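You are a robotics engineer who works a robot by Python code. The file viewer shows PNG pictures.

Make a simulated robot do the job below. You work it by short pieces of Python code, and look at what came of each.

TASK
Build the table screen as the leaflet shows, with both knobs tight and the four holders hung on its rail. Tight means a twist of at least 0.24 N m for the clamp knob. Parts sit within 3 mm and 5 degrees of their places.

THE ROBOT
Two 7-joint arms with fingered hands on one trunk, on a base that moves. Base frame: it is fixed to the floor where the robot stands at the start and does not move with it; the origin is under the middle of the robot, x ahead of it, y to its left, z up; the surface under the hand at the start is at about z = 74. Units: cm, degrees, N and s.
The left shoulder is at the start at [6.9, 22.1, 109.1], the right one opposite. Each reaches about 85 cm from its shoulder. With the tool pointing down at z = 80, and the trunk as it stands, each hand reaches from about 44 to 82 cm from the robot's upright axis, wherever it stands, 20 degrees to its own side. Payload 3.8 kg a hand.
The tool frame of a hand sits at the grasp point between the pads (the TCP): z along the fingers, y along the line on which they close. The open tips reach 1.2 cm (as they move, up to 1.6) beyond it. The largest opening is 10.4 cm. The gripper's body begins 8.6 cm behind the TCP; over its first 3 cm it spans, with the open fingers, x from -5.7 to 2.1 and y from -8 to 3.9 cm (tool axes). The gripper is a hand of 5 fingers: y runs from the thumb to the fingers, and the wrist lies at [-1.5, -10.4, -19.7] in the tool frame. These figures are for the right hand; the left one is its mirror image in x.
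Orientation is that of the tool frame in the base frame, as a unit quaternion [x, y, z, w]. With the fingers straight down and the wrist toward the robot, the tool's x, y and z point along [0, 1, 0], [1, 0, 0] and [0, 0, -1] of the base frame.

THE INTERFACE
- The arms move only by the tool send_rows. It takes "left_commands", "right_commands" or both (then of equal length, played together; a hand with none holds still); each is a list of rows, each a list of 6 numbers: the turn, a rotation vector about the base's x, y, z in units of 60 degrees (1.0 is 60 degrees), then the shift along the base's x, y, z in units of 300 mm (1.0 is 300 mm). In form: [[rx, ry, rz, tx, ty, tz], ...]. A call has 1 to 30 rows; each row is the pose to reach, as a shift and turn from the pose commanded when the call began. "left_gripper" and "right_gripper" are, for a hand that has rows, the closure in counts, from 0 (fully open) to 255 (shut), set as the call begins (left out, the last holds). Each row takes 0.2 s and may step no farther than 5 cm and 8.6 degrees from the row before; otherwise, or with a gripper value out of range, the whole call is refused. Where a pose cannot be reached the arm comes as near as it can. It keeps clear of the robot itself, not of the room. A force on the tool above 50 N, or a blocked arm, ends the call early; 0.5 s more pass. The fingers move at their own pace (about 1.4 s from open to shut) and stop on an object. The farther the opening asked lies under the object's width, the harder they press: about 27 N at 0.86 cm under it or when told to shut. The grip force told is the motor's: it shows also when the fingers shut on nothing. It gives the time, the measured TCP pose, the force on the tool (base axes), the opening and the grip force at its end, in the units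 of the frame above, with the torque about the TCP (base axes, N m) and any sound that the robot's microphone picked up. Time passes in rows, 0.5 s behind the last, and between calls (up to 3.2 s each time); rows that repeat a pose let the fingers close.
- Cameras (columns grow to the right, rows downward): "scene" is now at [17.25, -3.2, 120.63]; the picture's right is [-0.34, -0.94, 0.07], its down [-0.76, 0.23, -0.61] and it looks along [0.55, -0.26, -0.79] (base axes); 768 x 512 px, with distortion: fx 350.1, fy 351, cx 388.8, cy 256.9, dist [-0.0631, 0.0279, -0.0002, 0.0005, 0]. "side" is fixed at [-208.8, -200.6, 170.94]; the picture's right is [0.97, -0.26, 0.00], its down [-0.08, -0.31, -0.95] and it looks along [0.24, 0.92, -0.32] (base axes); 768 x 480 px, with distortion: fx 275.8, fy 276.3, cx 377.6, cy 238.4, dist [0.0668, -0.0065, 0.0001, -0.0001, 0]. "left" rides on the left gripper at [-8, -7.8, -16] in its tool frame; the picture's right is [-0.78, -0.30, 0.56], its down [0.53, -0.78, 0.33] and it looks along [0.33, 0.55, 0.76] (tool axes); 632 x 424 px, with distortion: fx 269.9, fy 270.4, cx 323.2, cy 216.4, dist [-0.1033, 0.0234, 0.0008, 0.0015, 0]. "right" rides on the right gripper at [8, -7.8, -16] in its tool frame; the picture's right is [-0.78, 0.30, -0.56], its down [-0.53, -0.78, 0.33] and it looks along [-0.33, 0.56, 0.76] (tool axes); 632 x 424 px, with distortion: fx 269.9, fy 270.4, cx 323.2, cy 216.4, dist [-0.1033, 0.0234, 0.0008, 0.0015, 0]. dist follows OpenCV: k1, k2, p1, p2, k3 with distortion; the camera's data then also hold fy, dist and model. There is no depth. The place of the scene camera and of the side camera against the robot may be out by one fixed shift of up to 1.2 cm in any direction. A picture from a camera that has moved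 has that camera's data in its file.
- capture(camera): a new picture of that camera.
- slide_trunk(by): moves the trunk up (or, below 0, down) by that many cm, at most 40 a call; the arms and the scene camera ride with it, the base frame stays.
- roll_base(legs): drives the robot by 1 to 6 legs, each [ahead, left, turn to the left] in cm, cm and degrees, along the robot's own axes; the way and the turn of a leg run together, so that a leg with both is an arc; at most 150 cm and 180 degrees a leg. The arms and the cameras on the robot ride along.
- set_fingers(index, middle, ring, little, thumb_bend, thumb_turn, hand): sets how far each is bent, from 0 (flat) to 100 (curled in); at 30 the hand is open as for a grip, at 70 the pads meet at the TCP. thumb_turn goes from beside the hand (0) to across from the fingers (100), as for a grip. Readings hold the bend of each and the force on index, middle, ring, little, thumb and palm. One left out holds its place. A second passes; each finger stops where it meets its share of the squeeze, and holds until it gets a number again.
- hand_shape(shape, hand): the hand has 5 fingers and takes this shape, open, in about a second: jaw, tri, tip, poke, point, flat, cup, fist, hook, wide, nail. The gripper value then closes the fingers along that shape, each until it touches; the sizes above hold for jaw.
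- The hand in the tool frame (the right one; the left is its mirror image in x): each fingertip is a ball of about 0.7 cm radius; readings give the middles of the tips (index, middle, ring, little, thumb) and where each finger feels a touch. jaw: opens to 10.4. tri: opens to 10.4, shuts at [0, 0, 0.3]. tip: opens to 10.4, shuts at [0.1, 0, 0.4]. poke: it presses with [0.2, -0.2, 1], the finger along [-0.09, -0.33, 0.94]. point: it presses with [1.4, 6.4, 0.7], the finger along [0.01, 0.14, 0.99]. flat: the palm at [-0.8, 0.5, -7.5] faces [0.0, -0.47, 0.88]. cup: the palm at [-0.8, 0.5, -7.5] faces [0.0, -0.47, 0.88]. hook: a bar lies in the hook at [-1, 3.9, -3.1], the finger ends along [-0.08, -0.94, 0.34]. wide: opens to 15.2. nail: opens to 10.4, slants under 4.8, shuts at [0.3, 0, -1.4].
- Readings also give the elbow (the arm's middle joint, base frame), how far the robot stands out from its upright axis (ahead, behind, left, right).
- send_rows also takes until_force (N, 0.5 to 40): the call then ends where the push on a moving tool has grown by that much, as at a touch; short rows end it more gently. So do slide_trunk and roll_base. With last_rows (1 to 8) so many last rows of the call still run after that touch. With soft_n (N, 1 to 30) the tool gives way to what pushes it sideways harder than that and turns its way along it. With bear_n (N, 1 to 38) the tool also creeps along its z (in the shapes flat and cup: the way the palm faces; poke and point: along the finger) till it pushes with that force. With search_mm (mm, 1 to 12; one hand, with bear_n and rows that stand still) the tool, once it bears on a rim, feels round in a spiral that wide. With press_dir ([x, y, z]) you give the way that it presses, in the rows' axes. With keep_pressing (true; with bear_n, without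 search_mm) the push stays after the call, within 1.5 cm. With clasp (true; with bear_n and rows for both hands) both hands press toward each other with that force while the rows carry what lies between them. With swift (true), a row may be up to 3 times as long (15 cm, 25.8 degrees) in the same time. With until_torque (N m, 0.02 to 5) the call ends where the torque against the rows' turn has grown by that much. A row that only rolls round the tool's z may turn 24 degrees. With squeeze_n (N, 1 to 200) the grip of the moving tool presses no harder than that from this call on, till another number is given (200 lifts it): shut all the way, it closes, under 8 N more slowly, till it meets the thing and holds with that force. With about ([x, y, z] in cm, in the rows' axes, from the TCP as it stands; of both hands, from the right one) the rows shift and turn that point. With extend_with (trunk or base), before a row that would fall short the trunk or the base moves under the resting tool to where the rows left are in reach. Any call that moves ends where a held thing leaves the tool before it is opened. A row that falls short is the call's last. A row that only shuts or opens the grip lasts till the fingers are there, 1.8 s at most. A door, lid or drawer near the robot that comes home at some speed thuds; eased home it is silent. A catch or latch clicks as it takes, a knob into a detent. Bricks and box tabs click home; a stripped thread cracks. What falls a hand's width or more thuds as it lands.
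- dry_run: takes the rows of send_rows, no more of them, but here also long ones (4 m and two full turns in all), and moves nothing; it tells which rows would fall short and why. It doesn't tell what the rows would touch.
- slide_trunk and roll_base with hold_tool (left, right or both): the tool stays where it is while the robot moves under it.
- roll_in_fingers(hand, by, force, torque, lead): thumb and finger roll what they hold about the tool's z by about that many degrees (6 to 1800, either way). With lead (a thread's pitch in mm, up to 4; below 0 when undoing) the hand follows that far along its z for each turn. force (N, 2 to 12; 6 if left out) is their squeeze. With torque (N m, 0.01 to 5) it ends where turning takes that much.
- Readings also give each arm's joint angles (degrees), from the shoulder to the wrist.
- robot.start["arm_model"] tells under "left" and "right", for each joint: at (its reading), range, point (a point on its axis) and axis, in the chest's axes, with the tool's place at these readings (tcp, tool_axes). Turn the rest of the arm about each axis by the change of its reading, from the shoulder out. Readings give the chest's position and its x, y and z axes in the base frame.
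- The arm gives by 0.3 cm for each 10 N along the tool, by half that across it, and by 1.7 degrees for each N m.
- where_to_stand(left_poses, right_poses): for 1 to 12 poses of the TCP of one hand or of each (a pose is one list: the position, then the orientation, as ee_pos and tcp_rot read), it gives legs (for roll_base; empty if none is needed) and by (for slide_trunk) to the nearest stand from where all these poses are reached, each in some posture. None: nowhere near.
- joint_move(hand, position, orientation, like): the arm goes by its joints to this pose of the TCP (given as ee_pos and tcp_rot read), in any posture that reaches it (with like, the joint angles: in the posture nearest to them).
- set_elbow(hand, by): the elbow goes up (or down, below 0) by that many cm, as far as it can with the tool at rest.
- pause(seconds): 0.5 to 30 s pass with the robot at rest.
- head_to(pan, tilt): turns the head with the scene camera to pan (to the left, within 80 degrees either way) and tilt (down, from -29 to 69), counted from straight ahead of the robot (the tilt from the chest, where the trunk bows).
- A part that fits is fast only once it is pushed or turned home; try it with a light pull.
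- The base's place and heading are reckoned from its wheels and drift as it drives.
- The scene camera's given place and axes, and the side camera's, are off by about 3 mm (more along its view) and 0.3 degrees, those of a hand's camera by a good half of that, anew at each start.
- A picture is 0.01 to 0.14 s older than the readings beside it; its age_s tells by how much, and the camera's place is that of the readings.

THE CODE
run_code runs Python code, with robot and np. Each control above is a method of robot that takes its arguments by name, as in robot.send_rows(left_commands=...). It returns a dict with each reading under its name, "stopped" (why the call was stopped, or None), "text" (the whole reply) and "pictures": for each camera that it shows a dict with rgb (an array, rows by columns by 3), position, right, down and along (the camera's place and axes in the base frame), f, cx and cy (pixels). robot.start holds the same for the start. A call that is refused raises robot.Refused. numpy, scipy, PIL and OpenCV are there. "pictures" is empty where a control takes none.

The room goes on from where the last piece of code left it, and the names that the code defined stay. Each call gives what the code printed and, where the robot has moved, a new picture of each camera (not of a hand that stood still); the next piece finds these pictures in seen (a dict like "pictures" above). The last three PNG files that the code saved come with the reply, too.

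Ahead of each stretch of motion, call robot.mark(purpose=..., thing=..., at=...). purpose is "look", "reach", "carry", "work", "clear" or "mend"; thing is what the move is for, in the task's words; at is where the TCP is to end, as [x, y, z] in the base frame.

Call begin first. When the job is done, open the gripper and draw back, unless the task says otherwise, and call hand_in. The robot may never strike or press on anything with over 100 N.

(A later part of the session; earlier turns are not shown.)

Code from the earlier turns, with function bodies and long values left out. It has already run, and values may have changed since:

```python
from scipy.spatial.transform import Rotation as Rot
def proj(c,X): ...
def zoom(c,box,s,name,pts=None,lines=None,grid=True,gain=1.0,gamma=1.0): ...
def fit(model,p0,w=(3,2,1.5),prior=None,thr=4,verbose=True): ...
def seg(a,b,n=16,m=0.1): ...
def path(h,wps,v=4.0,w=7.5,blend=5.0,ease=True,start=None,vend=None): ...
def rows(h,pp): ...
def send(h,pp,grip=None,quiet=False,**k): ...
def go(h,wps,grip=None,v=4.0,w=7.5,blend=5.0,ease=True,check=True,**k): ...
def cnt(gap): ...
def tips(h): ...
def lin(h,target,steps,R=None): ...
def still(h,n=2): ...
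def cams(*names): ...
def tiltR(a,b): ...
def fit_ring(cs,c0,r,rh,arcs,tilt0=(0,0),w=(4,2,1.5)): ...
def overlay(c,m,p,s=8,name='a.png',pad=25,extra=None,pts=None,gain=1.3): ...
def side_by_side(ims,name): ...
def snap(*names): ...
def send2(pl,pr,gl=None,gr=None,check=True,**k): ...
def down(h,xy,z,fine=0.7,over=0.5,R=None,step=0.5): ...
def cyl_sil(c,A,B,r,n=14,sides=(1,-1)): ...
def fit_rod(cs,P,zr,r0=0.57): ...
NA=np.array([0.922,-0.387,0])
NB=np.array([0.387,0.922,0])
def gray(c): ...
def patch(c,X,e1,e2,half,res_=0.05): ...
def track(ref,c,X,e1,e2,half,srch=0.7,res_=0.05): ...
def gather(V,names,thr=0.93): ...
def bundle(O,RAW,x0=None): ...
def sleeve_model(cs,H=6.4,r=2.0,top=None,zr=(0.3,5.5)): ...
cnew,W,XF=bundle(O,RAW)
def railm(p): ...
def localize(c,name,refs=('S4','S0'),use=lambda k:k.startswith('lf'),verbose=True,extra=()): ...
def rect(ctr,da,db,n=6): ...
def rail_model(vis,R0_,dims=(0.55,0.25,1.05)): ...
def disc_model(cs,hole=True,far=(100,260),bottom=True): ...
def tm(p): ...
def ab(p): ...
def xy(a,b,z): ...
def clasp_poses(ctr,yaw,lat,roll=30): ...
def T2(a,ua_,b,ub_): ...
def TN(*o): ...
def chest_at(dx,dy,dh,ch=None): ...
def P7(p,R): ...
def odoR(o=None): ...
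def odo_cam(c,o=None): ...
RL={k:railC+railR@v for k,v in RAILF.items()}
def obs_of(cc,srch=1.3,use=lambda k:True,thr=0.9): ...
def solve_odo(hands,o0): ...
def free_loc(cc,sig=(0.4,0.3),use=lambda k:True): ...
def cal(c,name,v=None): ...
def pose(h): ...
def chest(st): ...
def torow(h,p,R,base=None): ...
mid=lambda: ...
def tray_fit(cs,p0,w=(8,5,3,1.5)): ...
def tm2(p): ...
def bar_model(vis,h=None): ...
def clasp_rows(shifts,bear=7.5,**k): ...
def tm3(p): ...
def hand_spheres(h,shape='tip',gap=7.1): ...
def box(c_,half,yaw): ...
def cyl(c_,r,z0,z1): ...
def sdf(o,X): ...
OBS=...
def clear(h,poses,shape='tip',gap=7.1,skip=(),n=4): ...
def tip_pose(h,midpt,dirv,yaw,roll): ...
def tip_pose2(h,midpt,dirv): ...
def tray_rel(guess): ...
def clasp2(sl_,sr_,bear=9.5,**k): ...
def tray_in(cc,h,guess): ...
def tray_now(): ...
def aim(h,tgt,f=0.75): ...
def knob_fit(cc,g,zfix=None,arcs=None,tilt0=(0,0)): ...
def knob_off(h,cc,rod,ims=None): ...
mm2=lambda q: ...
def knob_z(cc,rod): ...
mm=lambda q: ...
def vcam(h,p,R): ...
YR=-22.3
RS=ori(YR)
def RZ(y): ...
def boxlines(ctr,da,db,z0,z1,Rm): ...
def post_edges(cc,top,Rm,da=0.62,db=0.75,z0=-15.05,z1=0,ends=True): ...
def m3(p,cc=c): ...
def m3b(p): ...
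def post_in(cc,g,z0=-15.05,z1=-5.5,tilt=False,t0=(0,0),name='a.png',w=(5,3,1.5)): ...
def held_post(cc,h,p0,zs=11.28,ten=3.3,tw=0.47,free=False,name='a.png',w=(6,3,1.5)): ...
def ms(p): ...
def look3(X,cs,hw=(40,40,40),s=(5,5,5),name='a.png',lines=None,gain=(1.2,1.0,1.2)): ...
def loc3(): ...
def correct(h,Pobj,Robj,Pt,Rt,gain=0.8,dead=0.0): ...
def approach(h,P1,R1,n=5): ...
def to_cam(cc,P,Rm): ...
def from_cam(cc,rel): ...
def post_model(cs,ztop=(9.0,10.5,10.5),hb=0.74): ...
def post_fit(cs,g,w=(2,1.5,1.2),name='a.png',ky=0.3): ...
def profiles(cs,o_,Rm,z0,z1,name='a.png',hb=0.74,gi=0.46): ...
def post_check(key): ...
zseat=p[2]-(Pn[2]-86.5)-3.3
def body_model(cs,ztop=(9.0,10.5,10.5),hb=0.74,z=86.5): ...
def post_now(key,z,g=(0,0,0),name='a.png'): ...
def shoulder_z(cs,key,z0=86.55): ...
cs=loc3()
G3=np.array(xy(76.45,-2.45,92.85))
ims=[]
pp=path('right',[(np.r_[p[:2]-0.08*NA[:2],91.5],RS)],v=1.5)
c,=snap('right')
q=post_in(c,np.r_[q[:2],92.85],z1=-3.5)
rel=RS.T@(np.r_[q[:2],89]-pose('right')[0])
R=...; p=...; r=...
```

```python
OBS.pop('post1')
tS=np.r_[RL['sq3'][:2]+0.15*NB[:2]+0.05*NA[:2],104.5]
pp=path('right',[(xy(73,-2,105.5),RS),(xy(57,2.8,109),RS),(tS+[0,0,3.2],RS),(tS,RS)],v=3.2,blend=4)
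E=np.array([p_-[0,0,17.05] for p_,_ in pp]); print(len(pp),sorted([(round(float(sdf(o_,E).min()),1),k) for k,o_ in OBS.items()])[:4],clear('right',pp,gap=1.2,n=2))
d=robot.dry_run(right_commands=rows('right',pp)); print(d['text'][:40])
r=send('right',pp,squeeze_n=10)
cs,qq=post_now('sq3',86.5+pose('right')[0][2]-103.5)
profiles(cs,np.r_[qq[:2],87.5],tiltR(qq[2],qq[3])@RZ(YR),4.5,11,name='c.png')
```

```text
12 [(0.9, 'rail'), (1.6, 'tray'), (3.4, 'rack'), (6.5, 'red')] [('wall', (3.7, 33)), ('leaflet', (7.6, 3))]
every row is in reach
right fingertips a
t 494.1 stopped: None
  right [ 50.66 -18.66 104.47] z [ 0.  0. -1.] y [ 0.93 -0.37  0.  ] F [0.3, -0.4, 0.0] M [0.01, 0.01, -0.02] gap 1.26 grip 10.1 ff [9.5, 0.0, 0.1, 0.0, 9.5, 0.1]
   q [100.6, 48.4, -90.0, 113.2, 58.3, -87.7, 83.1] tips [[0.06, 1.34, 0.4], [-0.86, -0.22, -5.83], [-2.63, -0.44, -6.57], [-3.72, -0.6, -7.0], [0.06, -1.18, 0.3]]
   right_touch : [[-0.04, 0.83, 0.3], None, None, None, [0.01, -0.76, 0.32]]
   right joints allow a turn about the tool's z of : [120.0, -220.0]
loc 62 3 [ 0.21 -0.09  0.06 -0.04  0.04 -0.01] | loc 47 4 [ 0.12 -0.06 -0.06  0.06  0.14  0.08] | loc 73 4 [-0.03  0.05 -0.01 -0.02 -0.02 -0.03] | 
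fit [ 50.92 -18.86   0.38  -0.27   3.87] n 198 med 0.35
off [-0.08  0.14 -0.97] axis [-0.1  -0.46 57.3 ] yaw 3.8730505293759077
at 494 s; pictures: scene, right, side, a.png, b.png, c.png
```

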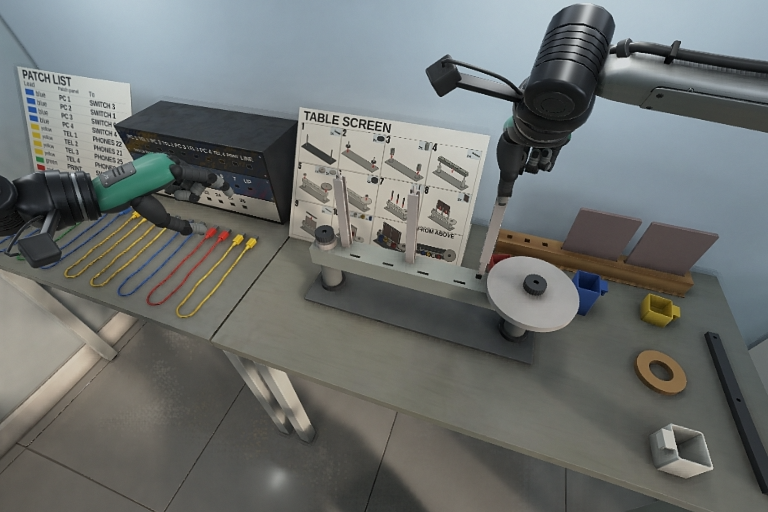

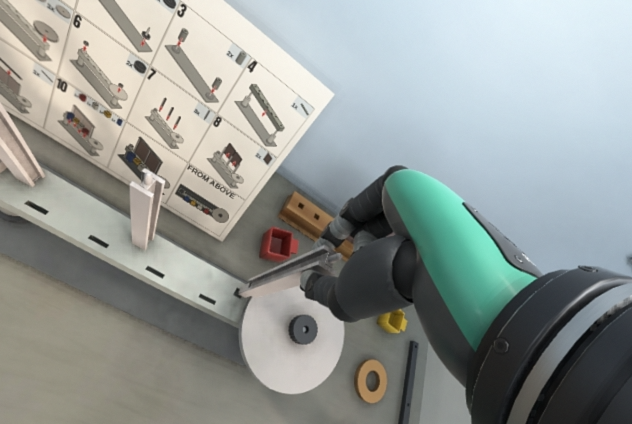

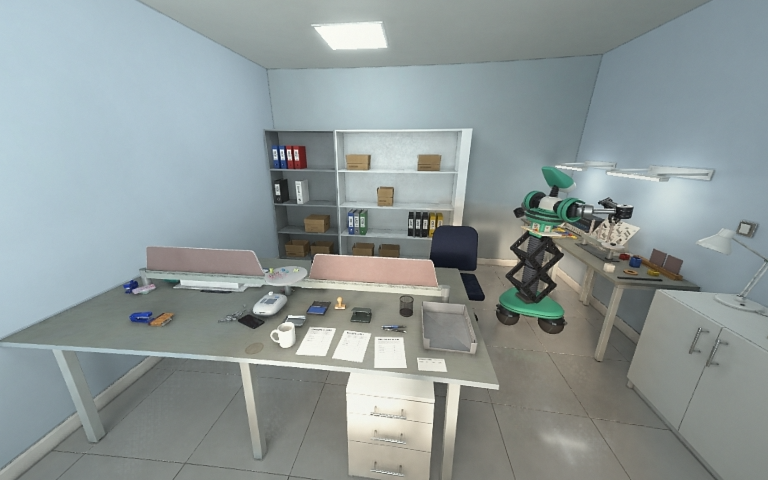

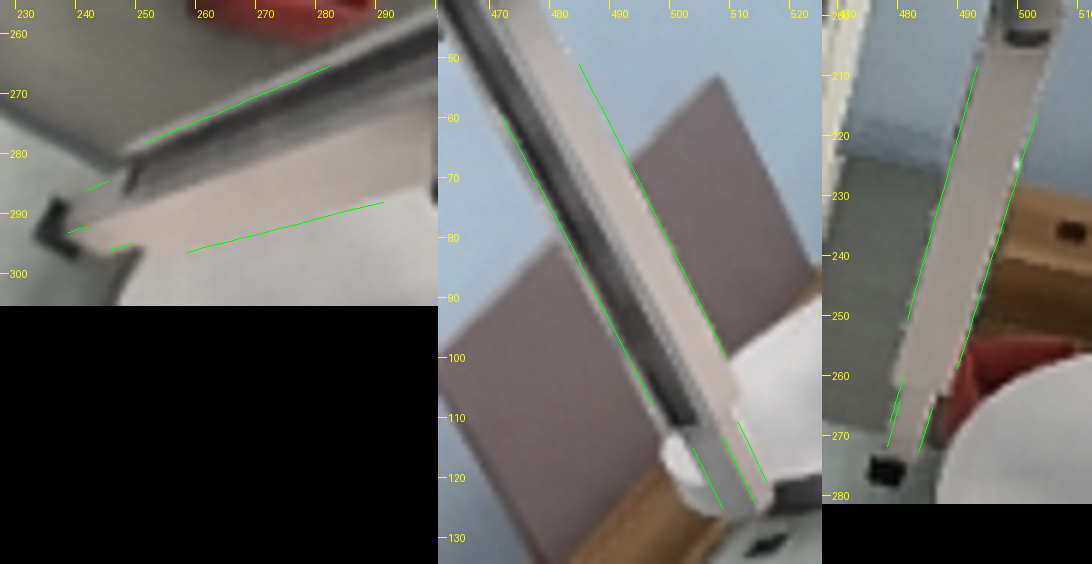

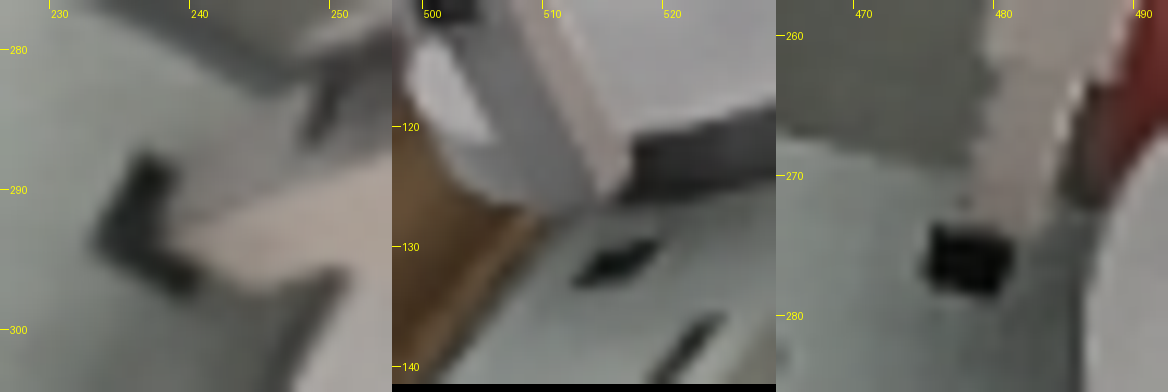

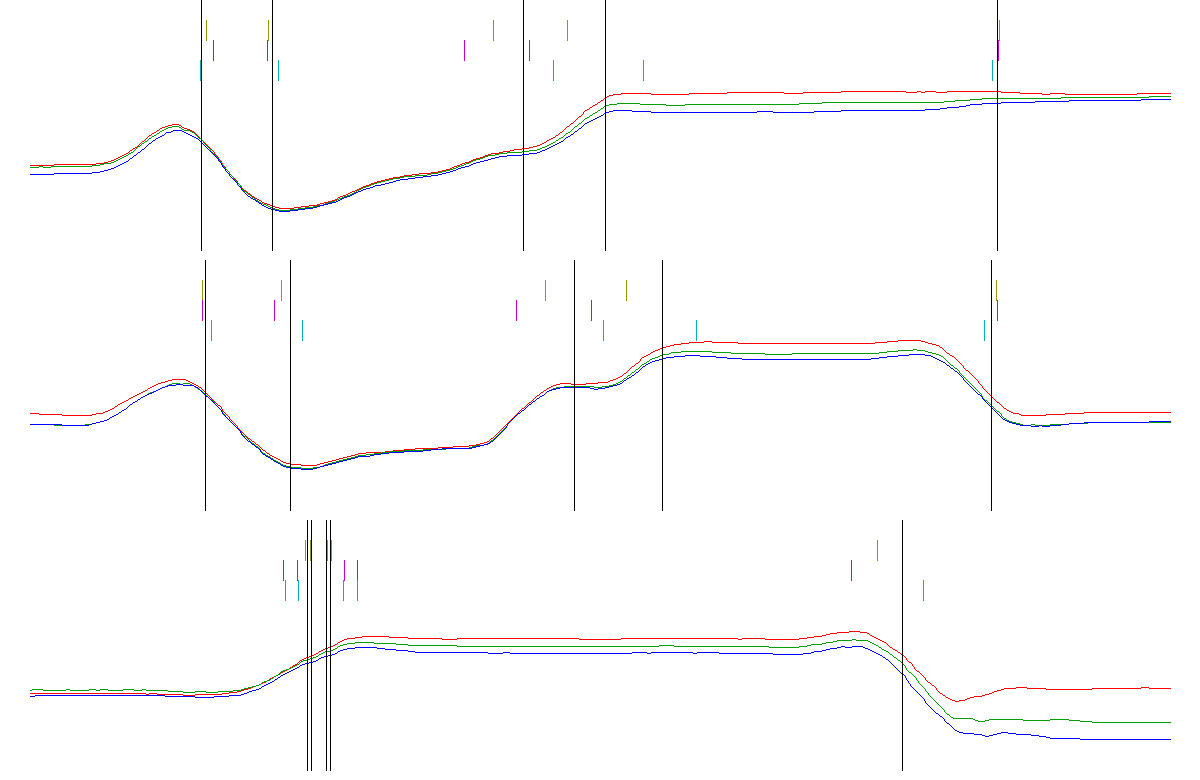

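```python
p,R=pose('right')
r=send('right',[(p-0.05*NA+0.05*NB-[0,0,0.3],R),(p-0.08*NA+0.08*NB-[0,0,0.6],R),(p-0.08*NA+0.08*NB-[0,0,0.75],R)])
cs,qq=post_now('sq3',86.5+pose('right')[0][2]-103.5)
```

```text
t 495.0 stopped: None
  right [ 50.77 -18.65 103.72] z [ 0. -0. -1.] y [ 0.93 -0.37  0.  ] F [-0.3, -0.5, 0.0] M [-0.01, -0.03, -0.01] gap 1.26 grip 10.0 ff [9.5, 0.0, 0.0, 0.0, 9.5, 0.0]
   q [99.8, 48.5, -90.4, 113.4, 57.4, -87.3, 83.6] tips [[0.06, 1.34, 0.4], [-0.86, -0.22, -5.83], [-2.63, -0.44, -6.57], [-3.72, -0.6, -7.0], [0.06, -1.18, 0.3]]
   right_touch : [[-0.03, 0.88, 0.4], None, None, None, [0.02, -0.72, 0.29]]
   right joints allow a turn about the tool's z of : [120.0, -220.0]
loc 58 3 [ 0.18 -0.19  0.05  0.07 -0.03  0.03] | loc 47 4 [ 0.14 -0.09 -0.11  0.05  0.13  0.12] | loc 74 4 [ 0.02 -0.01 -0.    0.    0.01  0.  ] | 
fit [ 50.9  -18.84   0.61   0.2    1.73] n 194 med 0.35
off [-0.05  0.13 -0.22] axis [ 0.42 -0.49 57.3 ] yaw 1.731306885368853
at 495 s; pictures: scene, right, side, a.png, b.png
```

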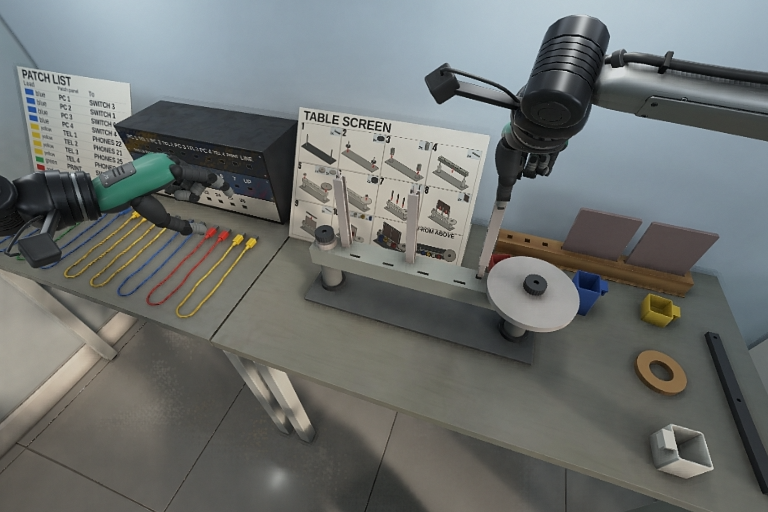

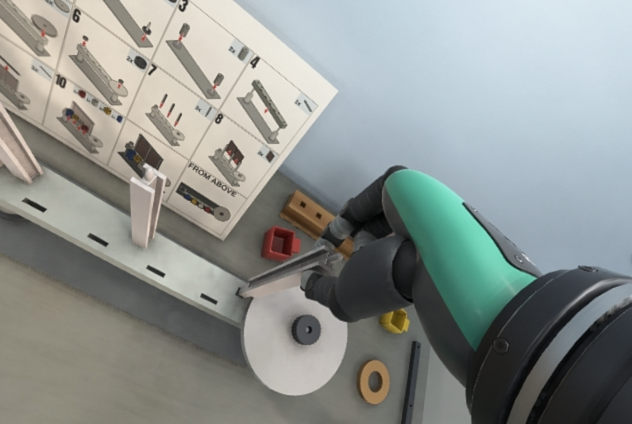

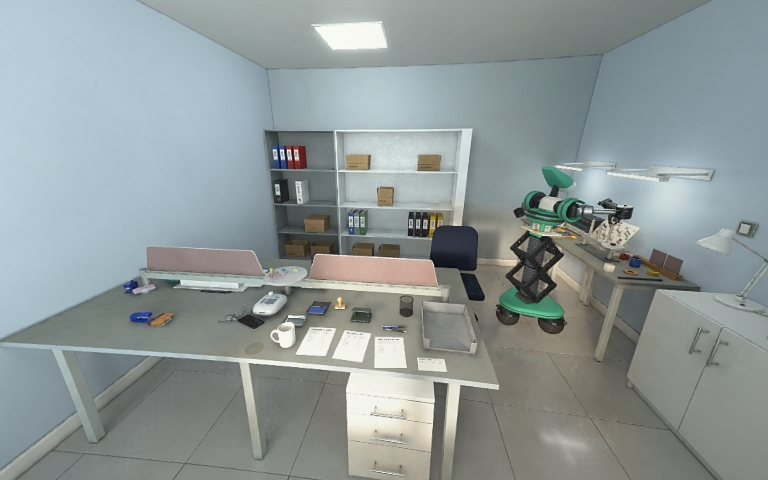

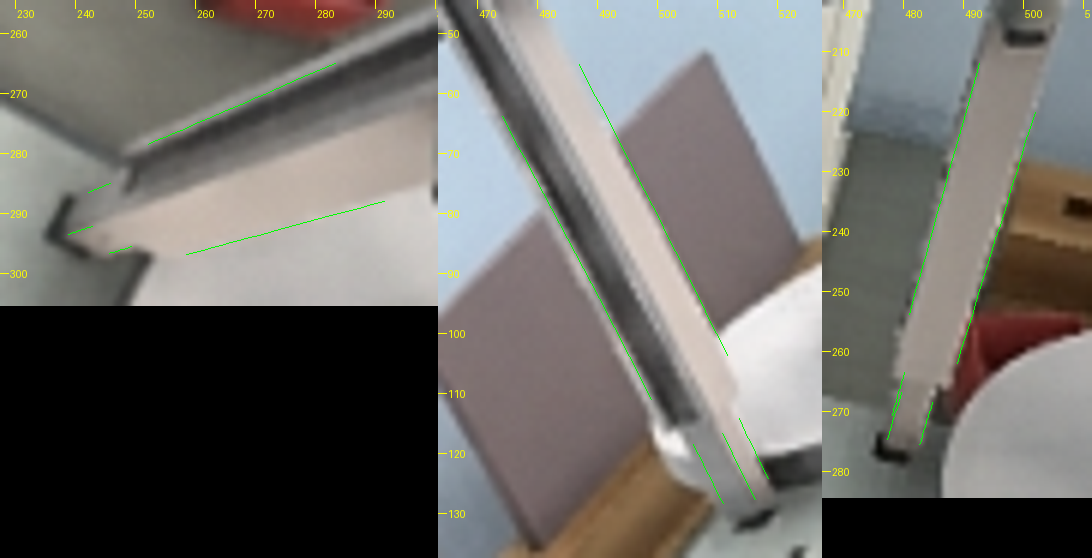

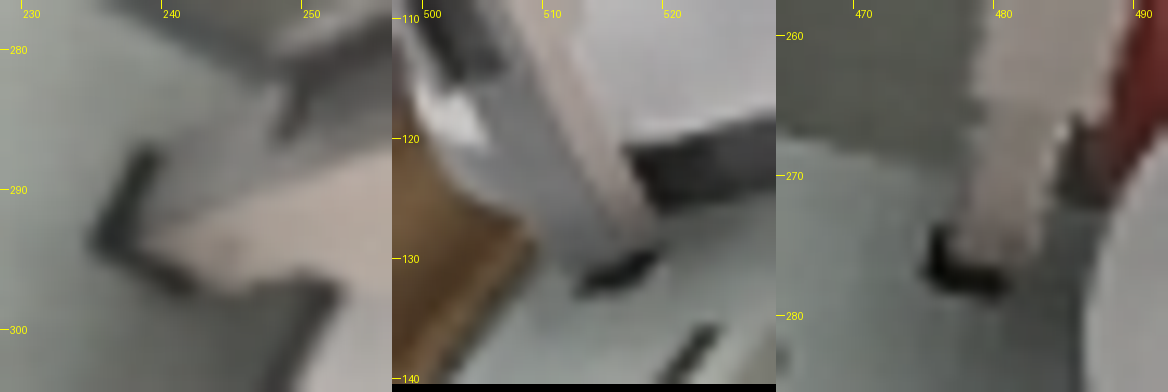

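```python
p,R=pose('right')
r=send('right',[(p-0.06*NA+0.16*NB-[0,0,0.02],R)])
cs,qq=post_now('sq3',86.5+pose('right')[0][2]-103.5)
```

```text
t 495.7 stopped: None
  right [ 50.82 -18.5  103.66] z [ 0.  0. -1.] y [ 0.93 -0.37  0.  ] F [-0.3, 0.2, 0.0] M [0.01, -0.03, 0.02] gap 1.26 grip 9.7 ff [9.6, 0.0, 0.1, 0.2, 9.5, 0.0]
   q [99.8, 48.1, -90.4, 113.2, 57.4, -87.3, 83.7] tips [[0.06, 1.34, 0.4], [-0.86, -0.22, -5.83], [-2.63, -0.44, -6.57], [-3.72, -0.6, -7.0], [0.06, -1.18, 0.3]]
   right_touch : [[-0.03, 0.88, 0.36], None, None, None, [-0.02, -0.65, 0.31]]
   right joints allow a turn about the tool's z of : [120.0, -220.0]
loc 59 3 [ 0.16 -0.12 -0.04  0.08  0.05  0.1 ] | loc 47 4 [ 0.16 -0.07 -0.11  0.05  0.13  0.07] | loc 74 4 [-0.01  0.03 -0.02 -0.01 -0.01 -0.01] | 
fit [ 50.96 -18.76   0.02  -0.05   2.46] n 195 med 0.36
off [-0.09  0.04 -0.16] axis [-0.04 -0.04 57.3 ] yaw 2.4568476936219734
at 496 s; pictures: scene, side, a.png, b.png
```

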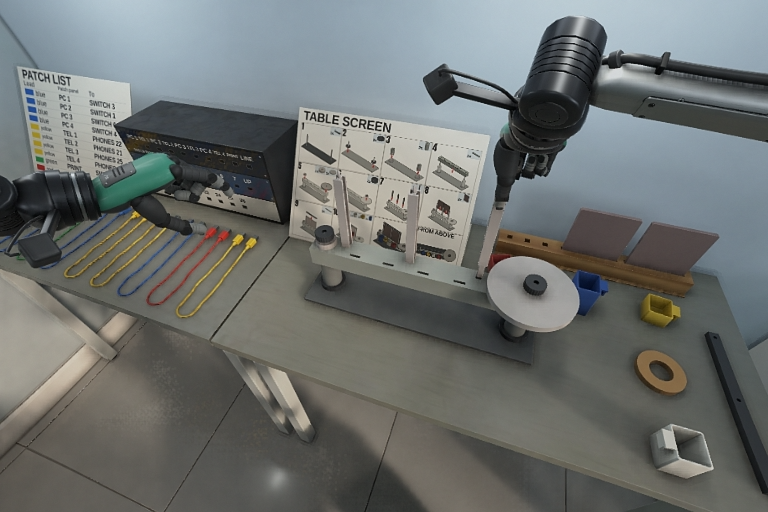

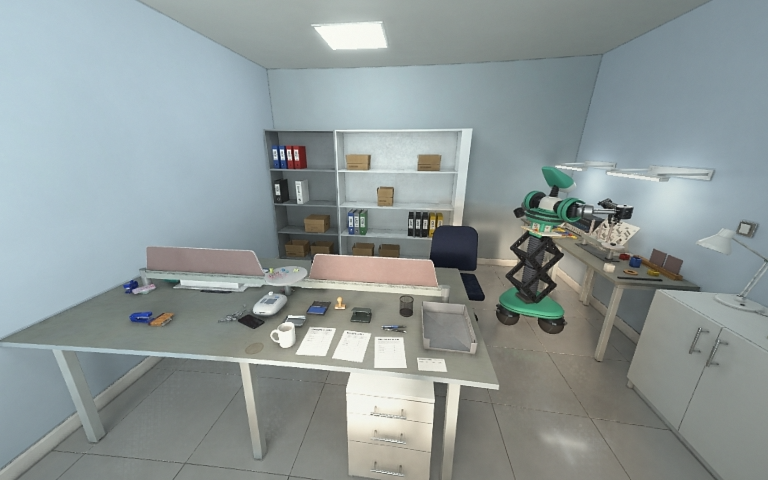

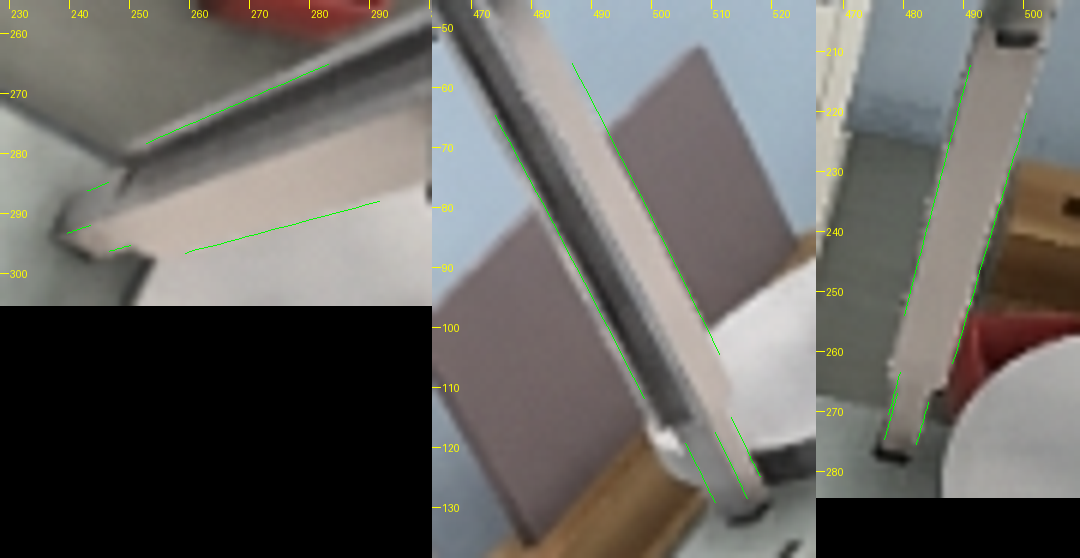

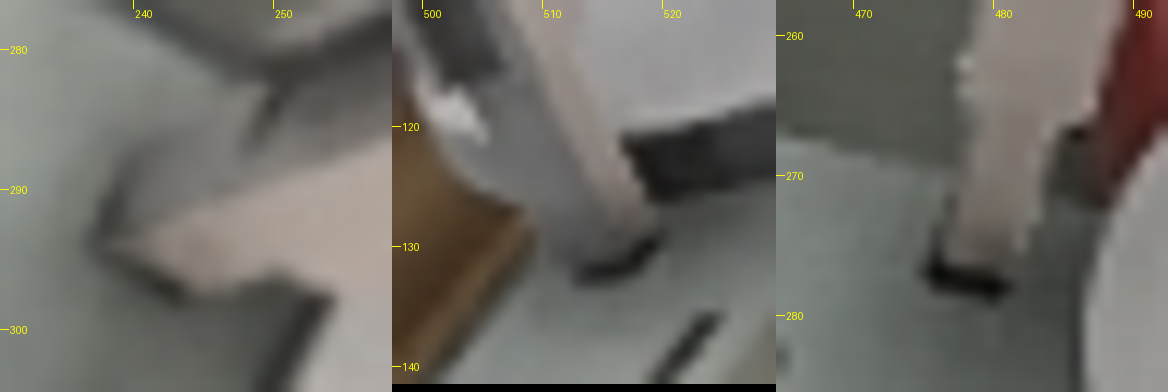

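```python
p,R=pose('right'); zseat=100.22
dz=[0.1,0.22,0.35,0.5,0.7,0.95,1.3,1.7,2.1,2.5]
r=send('right',[(p-0.08*NA+0.05*NB-[0,0,z],R) for z in dz],until_force=3.5)
togo=pose('right')[0][2]-zseat; print('left to go',togo)
if togo<2.2:
    robot.mark(purpose='work',thing='post',at=[float(p[0]),float(p[1]),float(zseat)])
    p,R=pose('right')
    r=send('right',[(p-[0,0,z],R) for z in np.arange(0.15,togo+1.5,0.25)],until_force=15,squeeze_n=17)
    print('left to go',pose('right')[0][2]-zseat)
cs=loc3(); look3(RL['sq3']+[0,0,1.5],cs,hw=(22,25,22),s=(9,8,9),gain=(1,0.9,1),lines=None)
look3(RL['sq3']+[0,0,1.5],cs,hw=(22,25,22),s=(9,8,9),gain=(1,0.9,1),name='b.png',lines=boxlines(RL['sq3'],0.74,0.74,0,5,RZ(YR)))
```

```text
t 497.4 stopped: stopped in row 6 (right hand): the force on the tool changed by as much as was asked; the commanded pose now lies on the row's line, as far along as the tool got
  right [ 50.86 -18.4  103.58] z [ 0.  0. -1.] y [ 0.93 -0.37  0.  ] F [-1.0, 0.0, -1.0] M [-0.01, 0.0, 0.0] gap 1.23 grip 10.0 ff [6.9, 0.0, 0.0, 0.0, 6.7, 0.0]
   q [99.4, 48.0, -90.3, 113.2, 57.1, -87.3, 83.8] tips [[0.11, 1.05, 0.26], [-0.86, -0.22, -5.83], [-2.63, -0.44, -6.57], [-3.61, -0.62, -7.02], [-0.04, -0.95, 0.19]]
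   right_touch : [[0.11, 0.92, 0.32], None, None, None, [0.06, -0.74, 0.19]]
   right joints allow a turn about the tool's z of : [120.0, -220.0]
   stopped in row 6 (right hand) : the force on the tool changed by as much as was asked; the commanded pose now lies on the row's line, as far along as the tool got
left to go 3.3599999999999994
loc 58 3 [ 0.17 -0.1  -0.05  0.09 -0.08  0.16] | loc 47 4 [ 0.16 -0.09 -0.07  0.07  0.18  0.1 ] | loc 74 4 [ 0.07  0.07 -0.03 -0.04  0.01 -0.04] |
at 497 s; pictures: scene, side, a.png, b.png
```

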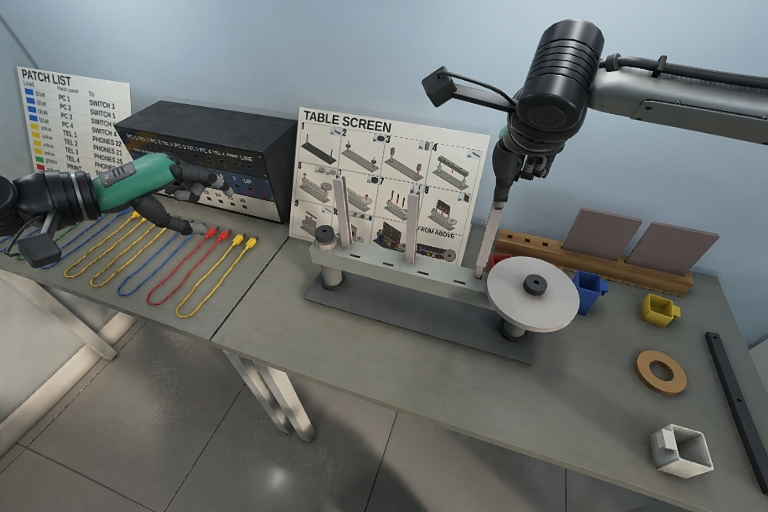

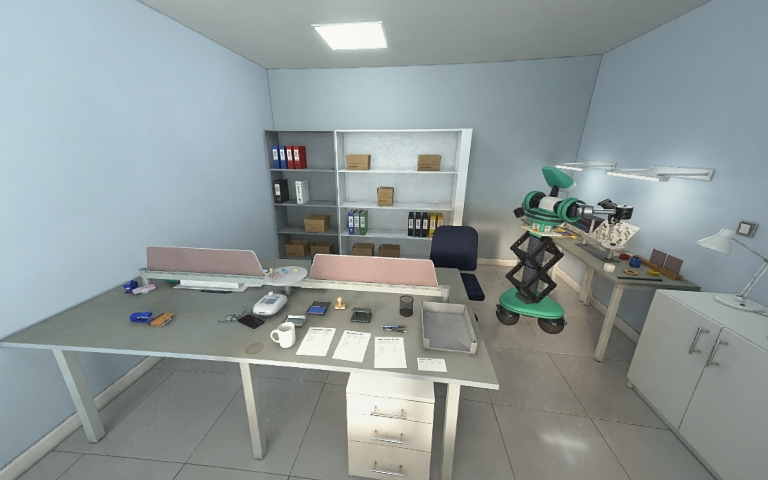

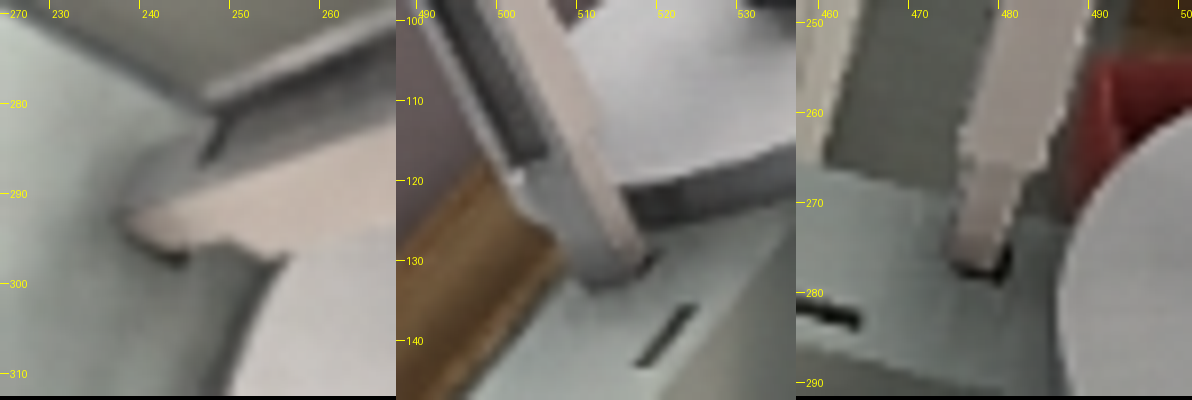

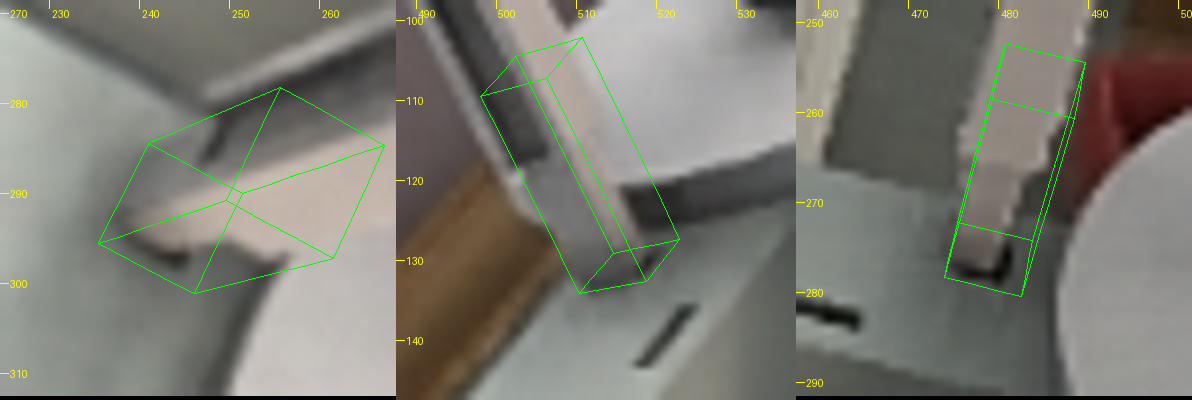

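```python
cs,qq=post_now('sq3',86.5)
# the hole as each camera saw it while uncovered
for cc,nm in zip(W['post2_top'],'RLS'):
    mm=lambda p:[(cc,e) for e in [seg(np.r_[p[:2],86.5]+RZ(YR)@[sa*p[2],sb*p[2],0],np.r_[p[:2],86.5]+RZ(YR)@[ta*p[2],tb*p[2],0],5,0.25) for (sa,sb),(ta,tb) in(((-1,-1),(1,-1)),((1,-1),(1,1)),((1,1),(-1,1)),((-1,1),(-1,-1)))]]
    for key in('sq3',):
        z=fit(mm,[*RL[key][:2],0.51],w=(1.5,1.2),verbose=False); print(nm,key,ab(np.r_[z[:2],86.5]-RL[key]),z[2])
```

```text
loc 58 3 [ 0.17 -0.09 -0.05  0.09 -0.08  0.16] | loc 47 4 [ 0.15 -0.11 -0.09  0.07  0.17  0.12] | loc 74 4 [ 0.07  0.07 -0.03 -0.04  0.01 -0.04] | 
fit [ 51.02 -18.4    0.98   0.08   1.64] n 180 med 0.25
off [ 0.   -0.32  0.  ] axis [ 0.46 -0.88 57.29] yaw 1.6393381845559092
R sq3 [-0.07  0.07 -0.  ] 0.46835137535834087
L sq3 [-0.02  0.06 -0.  ] 0.559114707718174
S sq3 [-0.02  0.09 -0.  ] 0.49209188441416163
at 497 s; pictures: a.png, b.png
```

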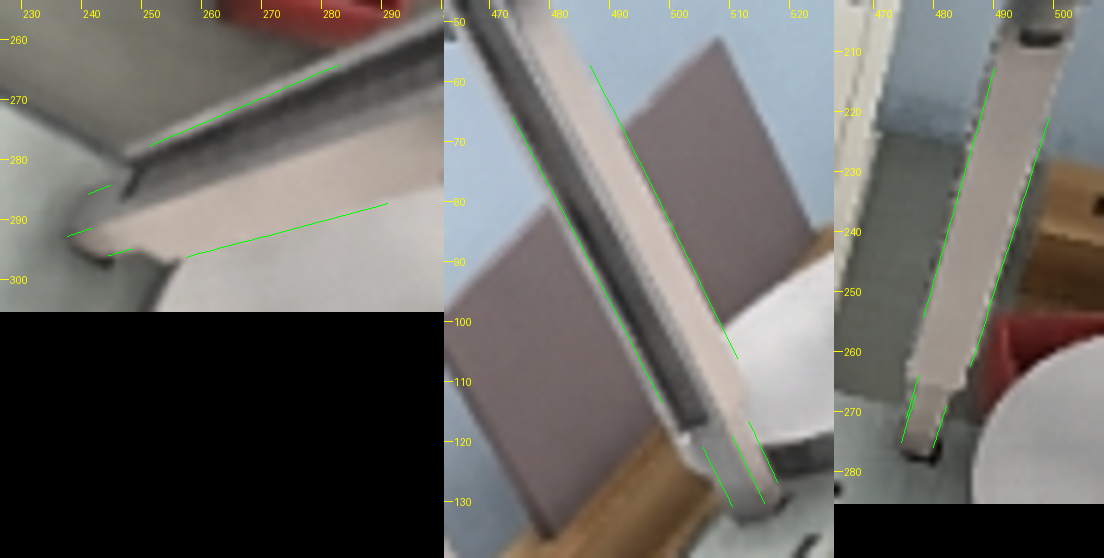

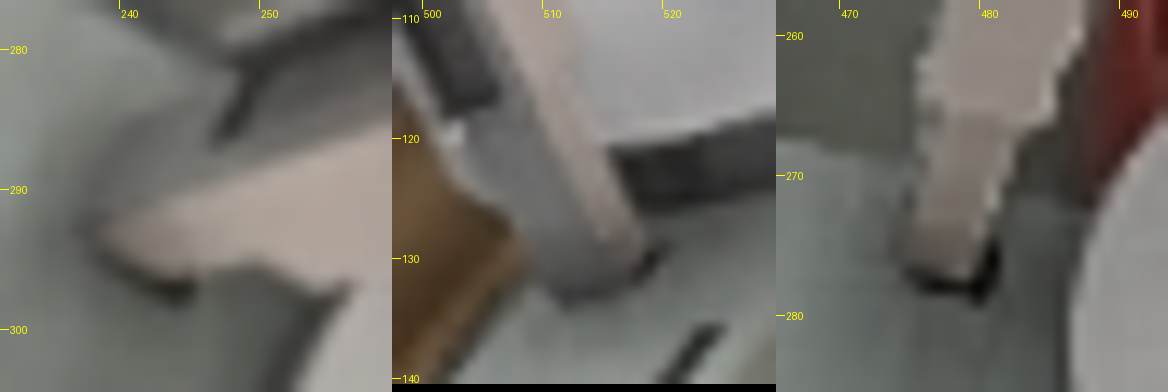

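```python
robot.mark(purpose='mend',thing='post',at=[50.75,-18.6,103.65])
RL['sq3']=RL['sq3']-0.04*NA+0.07*NB
p,R=pose('right')
r=send('right',[(p-0.08*NA-0.18*NB+[0,0,0.1],R)])
cs,qq=post_now('sq3',86.5+pose('right')[0][2]-103.5)
```

```text
t 498.2 stopped: None
  right [ 50.64 -18.46 103.43] z [ 0.01 -0.   -1.  ] y [ 0.93 -0.37  0.01] F [-0.1, 0.2, 1.3] M [0.01, -0.03, -0.01] gap 1.22 grip 9.9 ff [6.9, 0.1, 0.0, 0.0, 6.7, 0.0]
   q [99.4, 48.4, -90.3, 113.7, 57.0, -87.4, 84.0] tips [[0.11, 1.05, 0.26], [-0.86, -0.22, -5.83], [-2.63, -0.44, -6.57], [-3.61, -0.62, -7.02], [-0.04, -0.95, 0.19]]
   right_touch : [[0.02, 0.89, 0.27], None, None, None, [0.12, -0.66, 0.2]]
   right joints allow a turn about the tool's z of : [120.0, -220.0]
loc 57 3 [ 0.13 -0.09 -0.1   0.08  0.04  0.08] | loc 47 4 [ 0.13 -0.08 -0.07  0.07  0.15  0.11] | loc 74 4 [ 0.01  0.01  0.01  0.01  0.01 -0.  ] | 
fit [ 51.02 -18.42   1.39  -0.62   1.64] n 184 med 0.33
off [-0.04 -0.23  0.07] axis [-0.04 -1.52 57.28] yaw 1.636918639194437
at 498 s; pictures: scene, side, a.png, b.png
```

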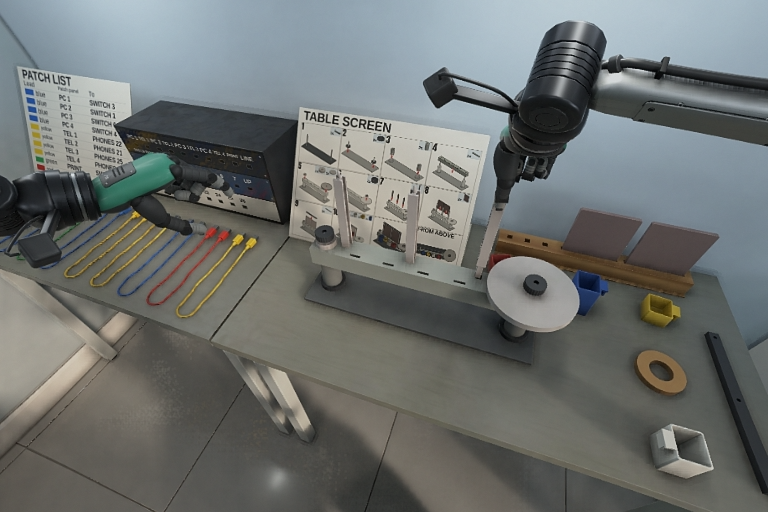

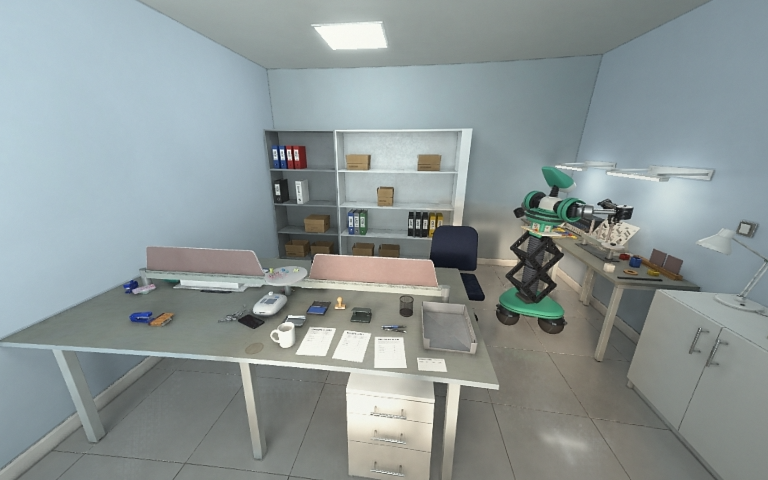

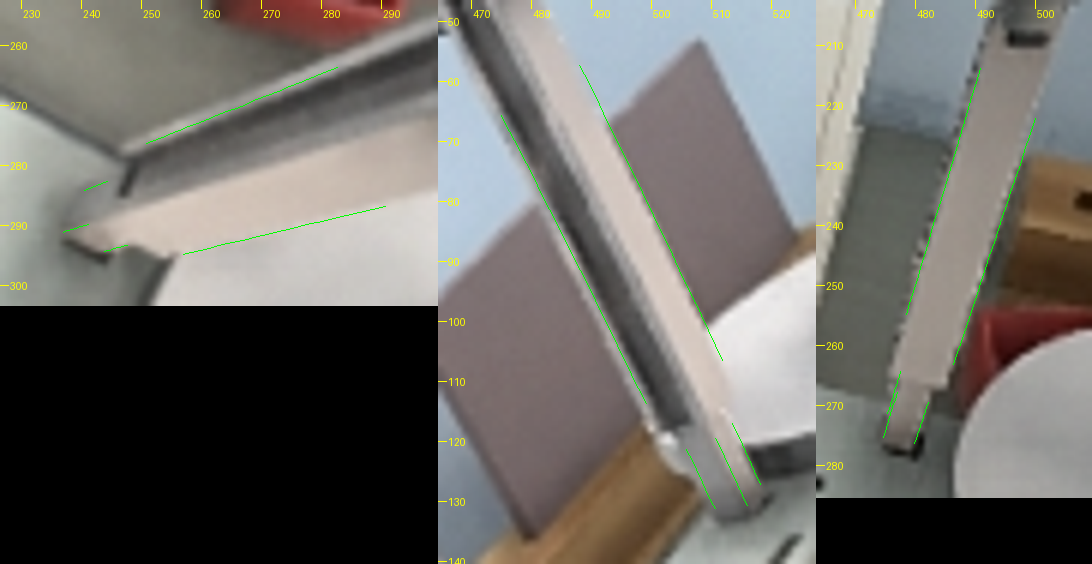

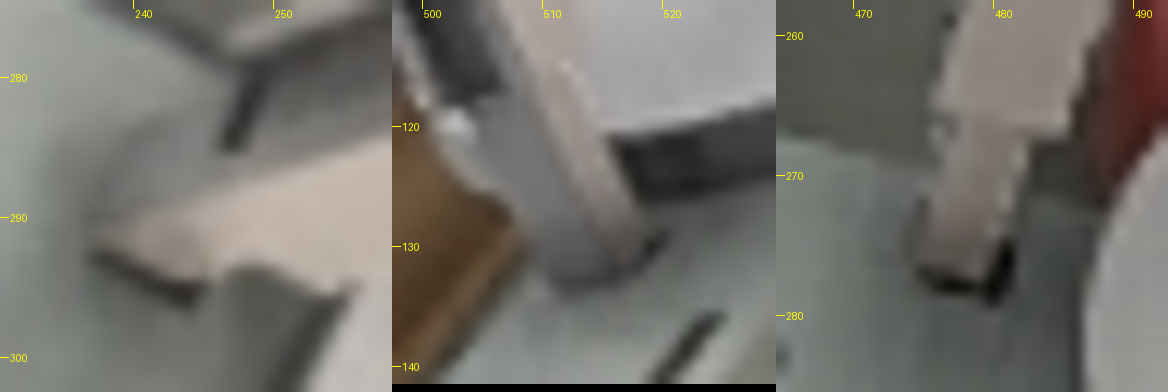

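```python
p,R=pose('right')
dR=Rot.from_rotvec(np.radians(-0.4)*NA).as_matrix(); print(ab(dR@[0,0,-17.0]))
r=send('right',[(p+[0,0,0.45],dR@R)])
cs,qq=post_now('sq3',86.5+pose('right')[0][2]-103.5)
```

```text
[  0.    -0.12 -17.  ]
t 498.8 stopped: None
  right [ 50.69 -18.33 103.82] z [ 0.   -0.01 -1.  ] y [ 0.93 -0.37  0.  ] F [0.3, 0.0, -0.6] M [0.0, 0.0, 0.06] gap 1.22 grip 10.0 ff [6.8, 0.0, 0.0, 0.0, 6.9, 0.0]
   q [99.8, 47.9, -90.1, 113.5, 57.3, -88.2, 83.7] tips [[0.11, 1.05, 0.26], [-0.86, -0.22, -5.83], [-2.63, -0.44, -6.57], [-3.61, -0.62, -7.02], [-0.04, -0.95, 0.19]]
   right_touch : [[0.11, 0.97, 0.38], None, None, None, [0.09, -0.73, 0.14]]
   right joints allow a turn about the tool's z of : [120.0, -220.0]
loc 59 3 [ 0.19 -0.08 -0.09  0.1   0.09  0.14] | loc 47 4 [ 0.16 -0.07 -0.11  0.05  0.13  0.08] | loc 74 4 [ 0.    0.   -0.01  0.   -0.   -0.  ] | 
fit [ 50.91 -18.58   0.5   -0.3    3.06] n 205 med 0.32
off [-0.   -0.04 -0.32] axis [-0.08 -0.58 57.3 ] yaw 3.063727132721712
at 499 s; pictures: scene, right, side, a.png, b.png
```

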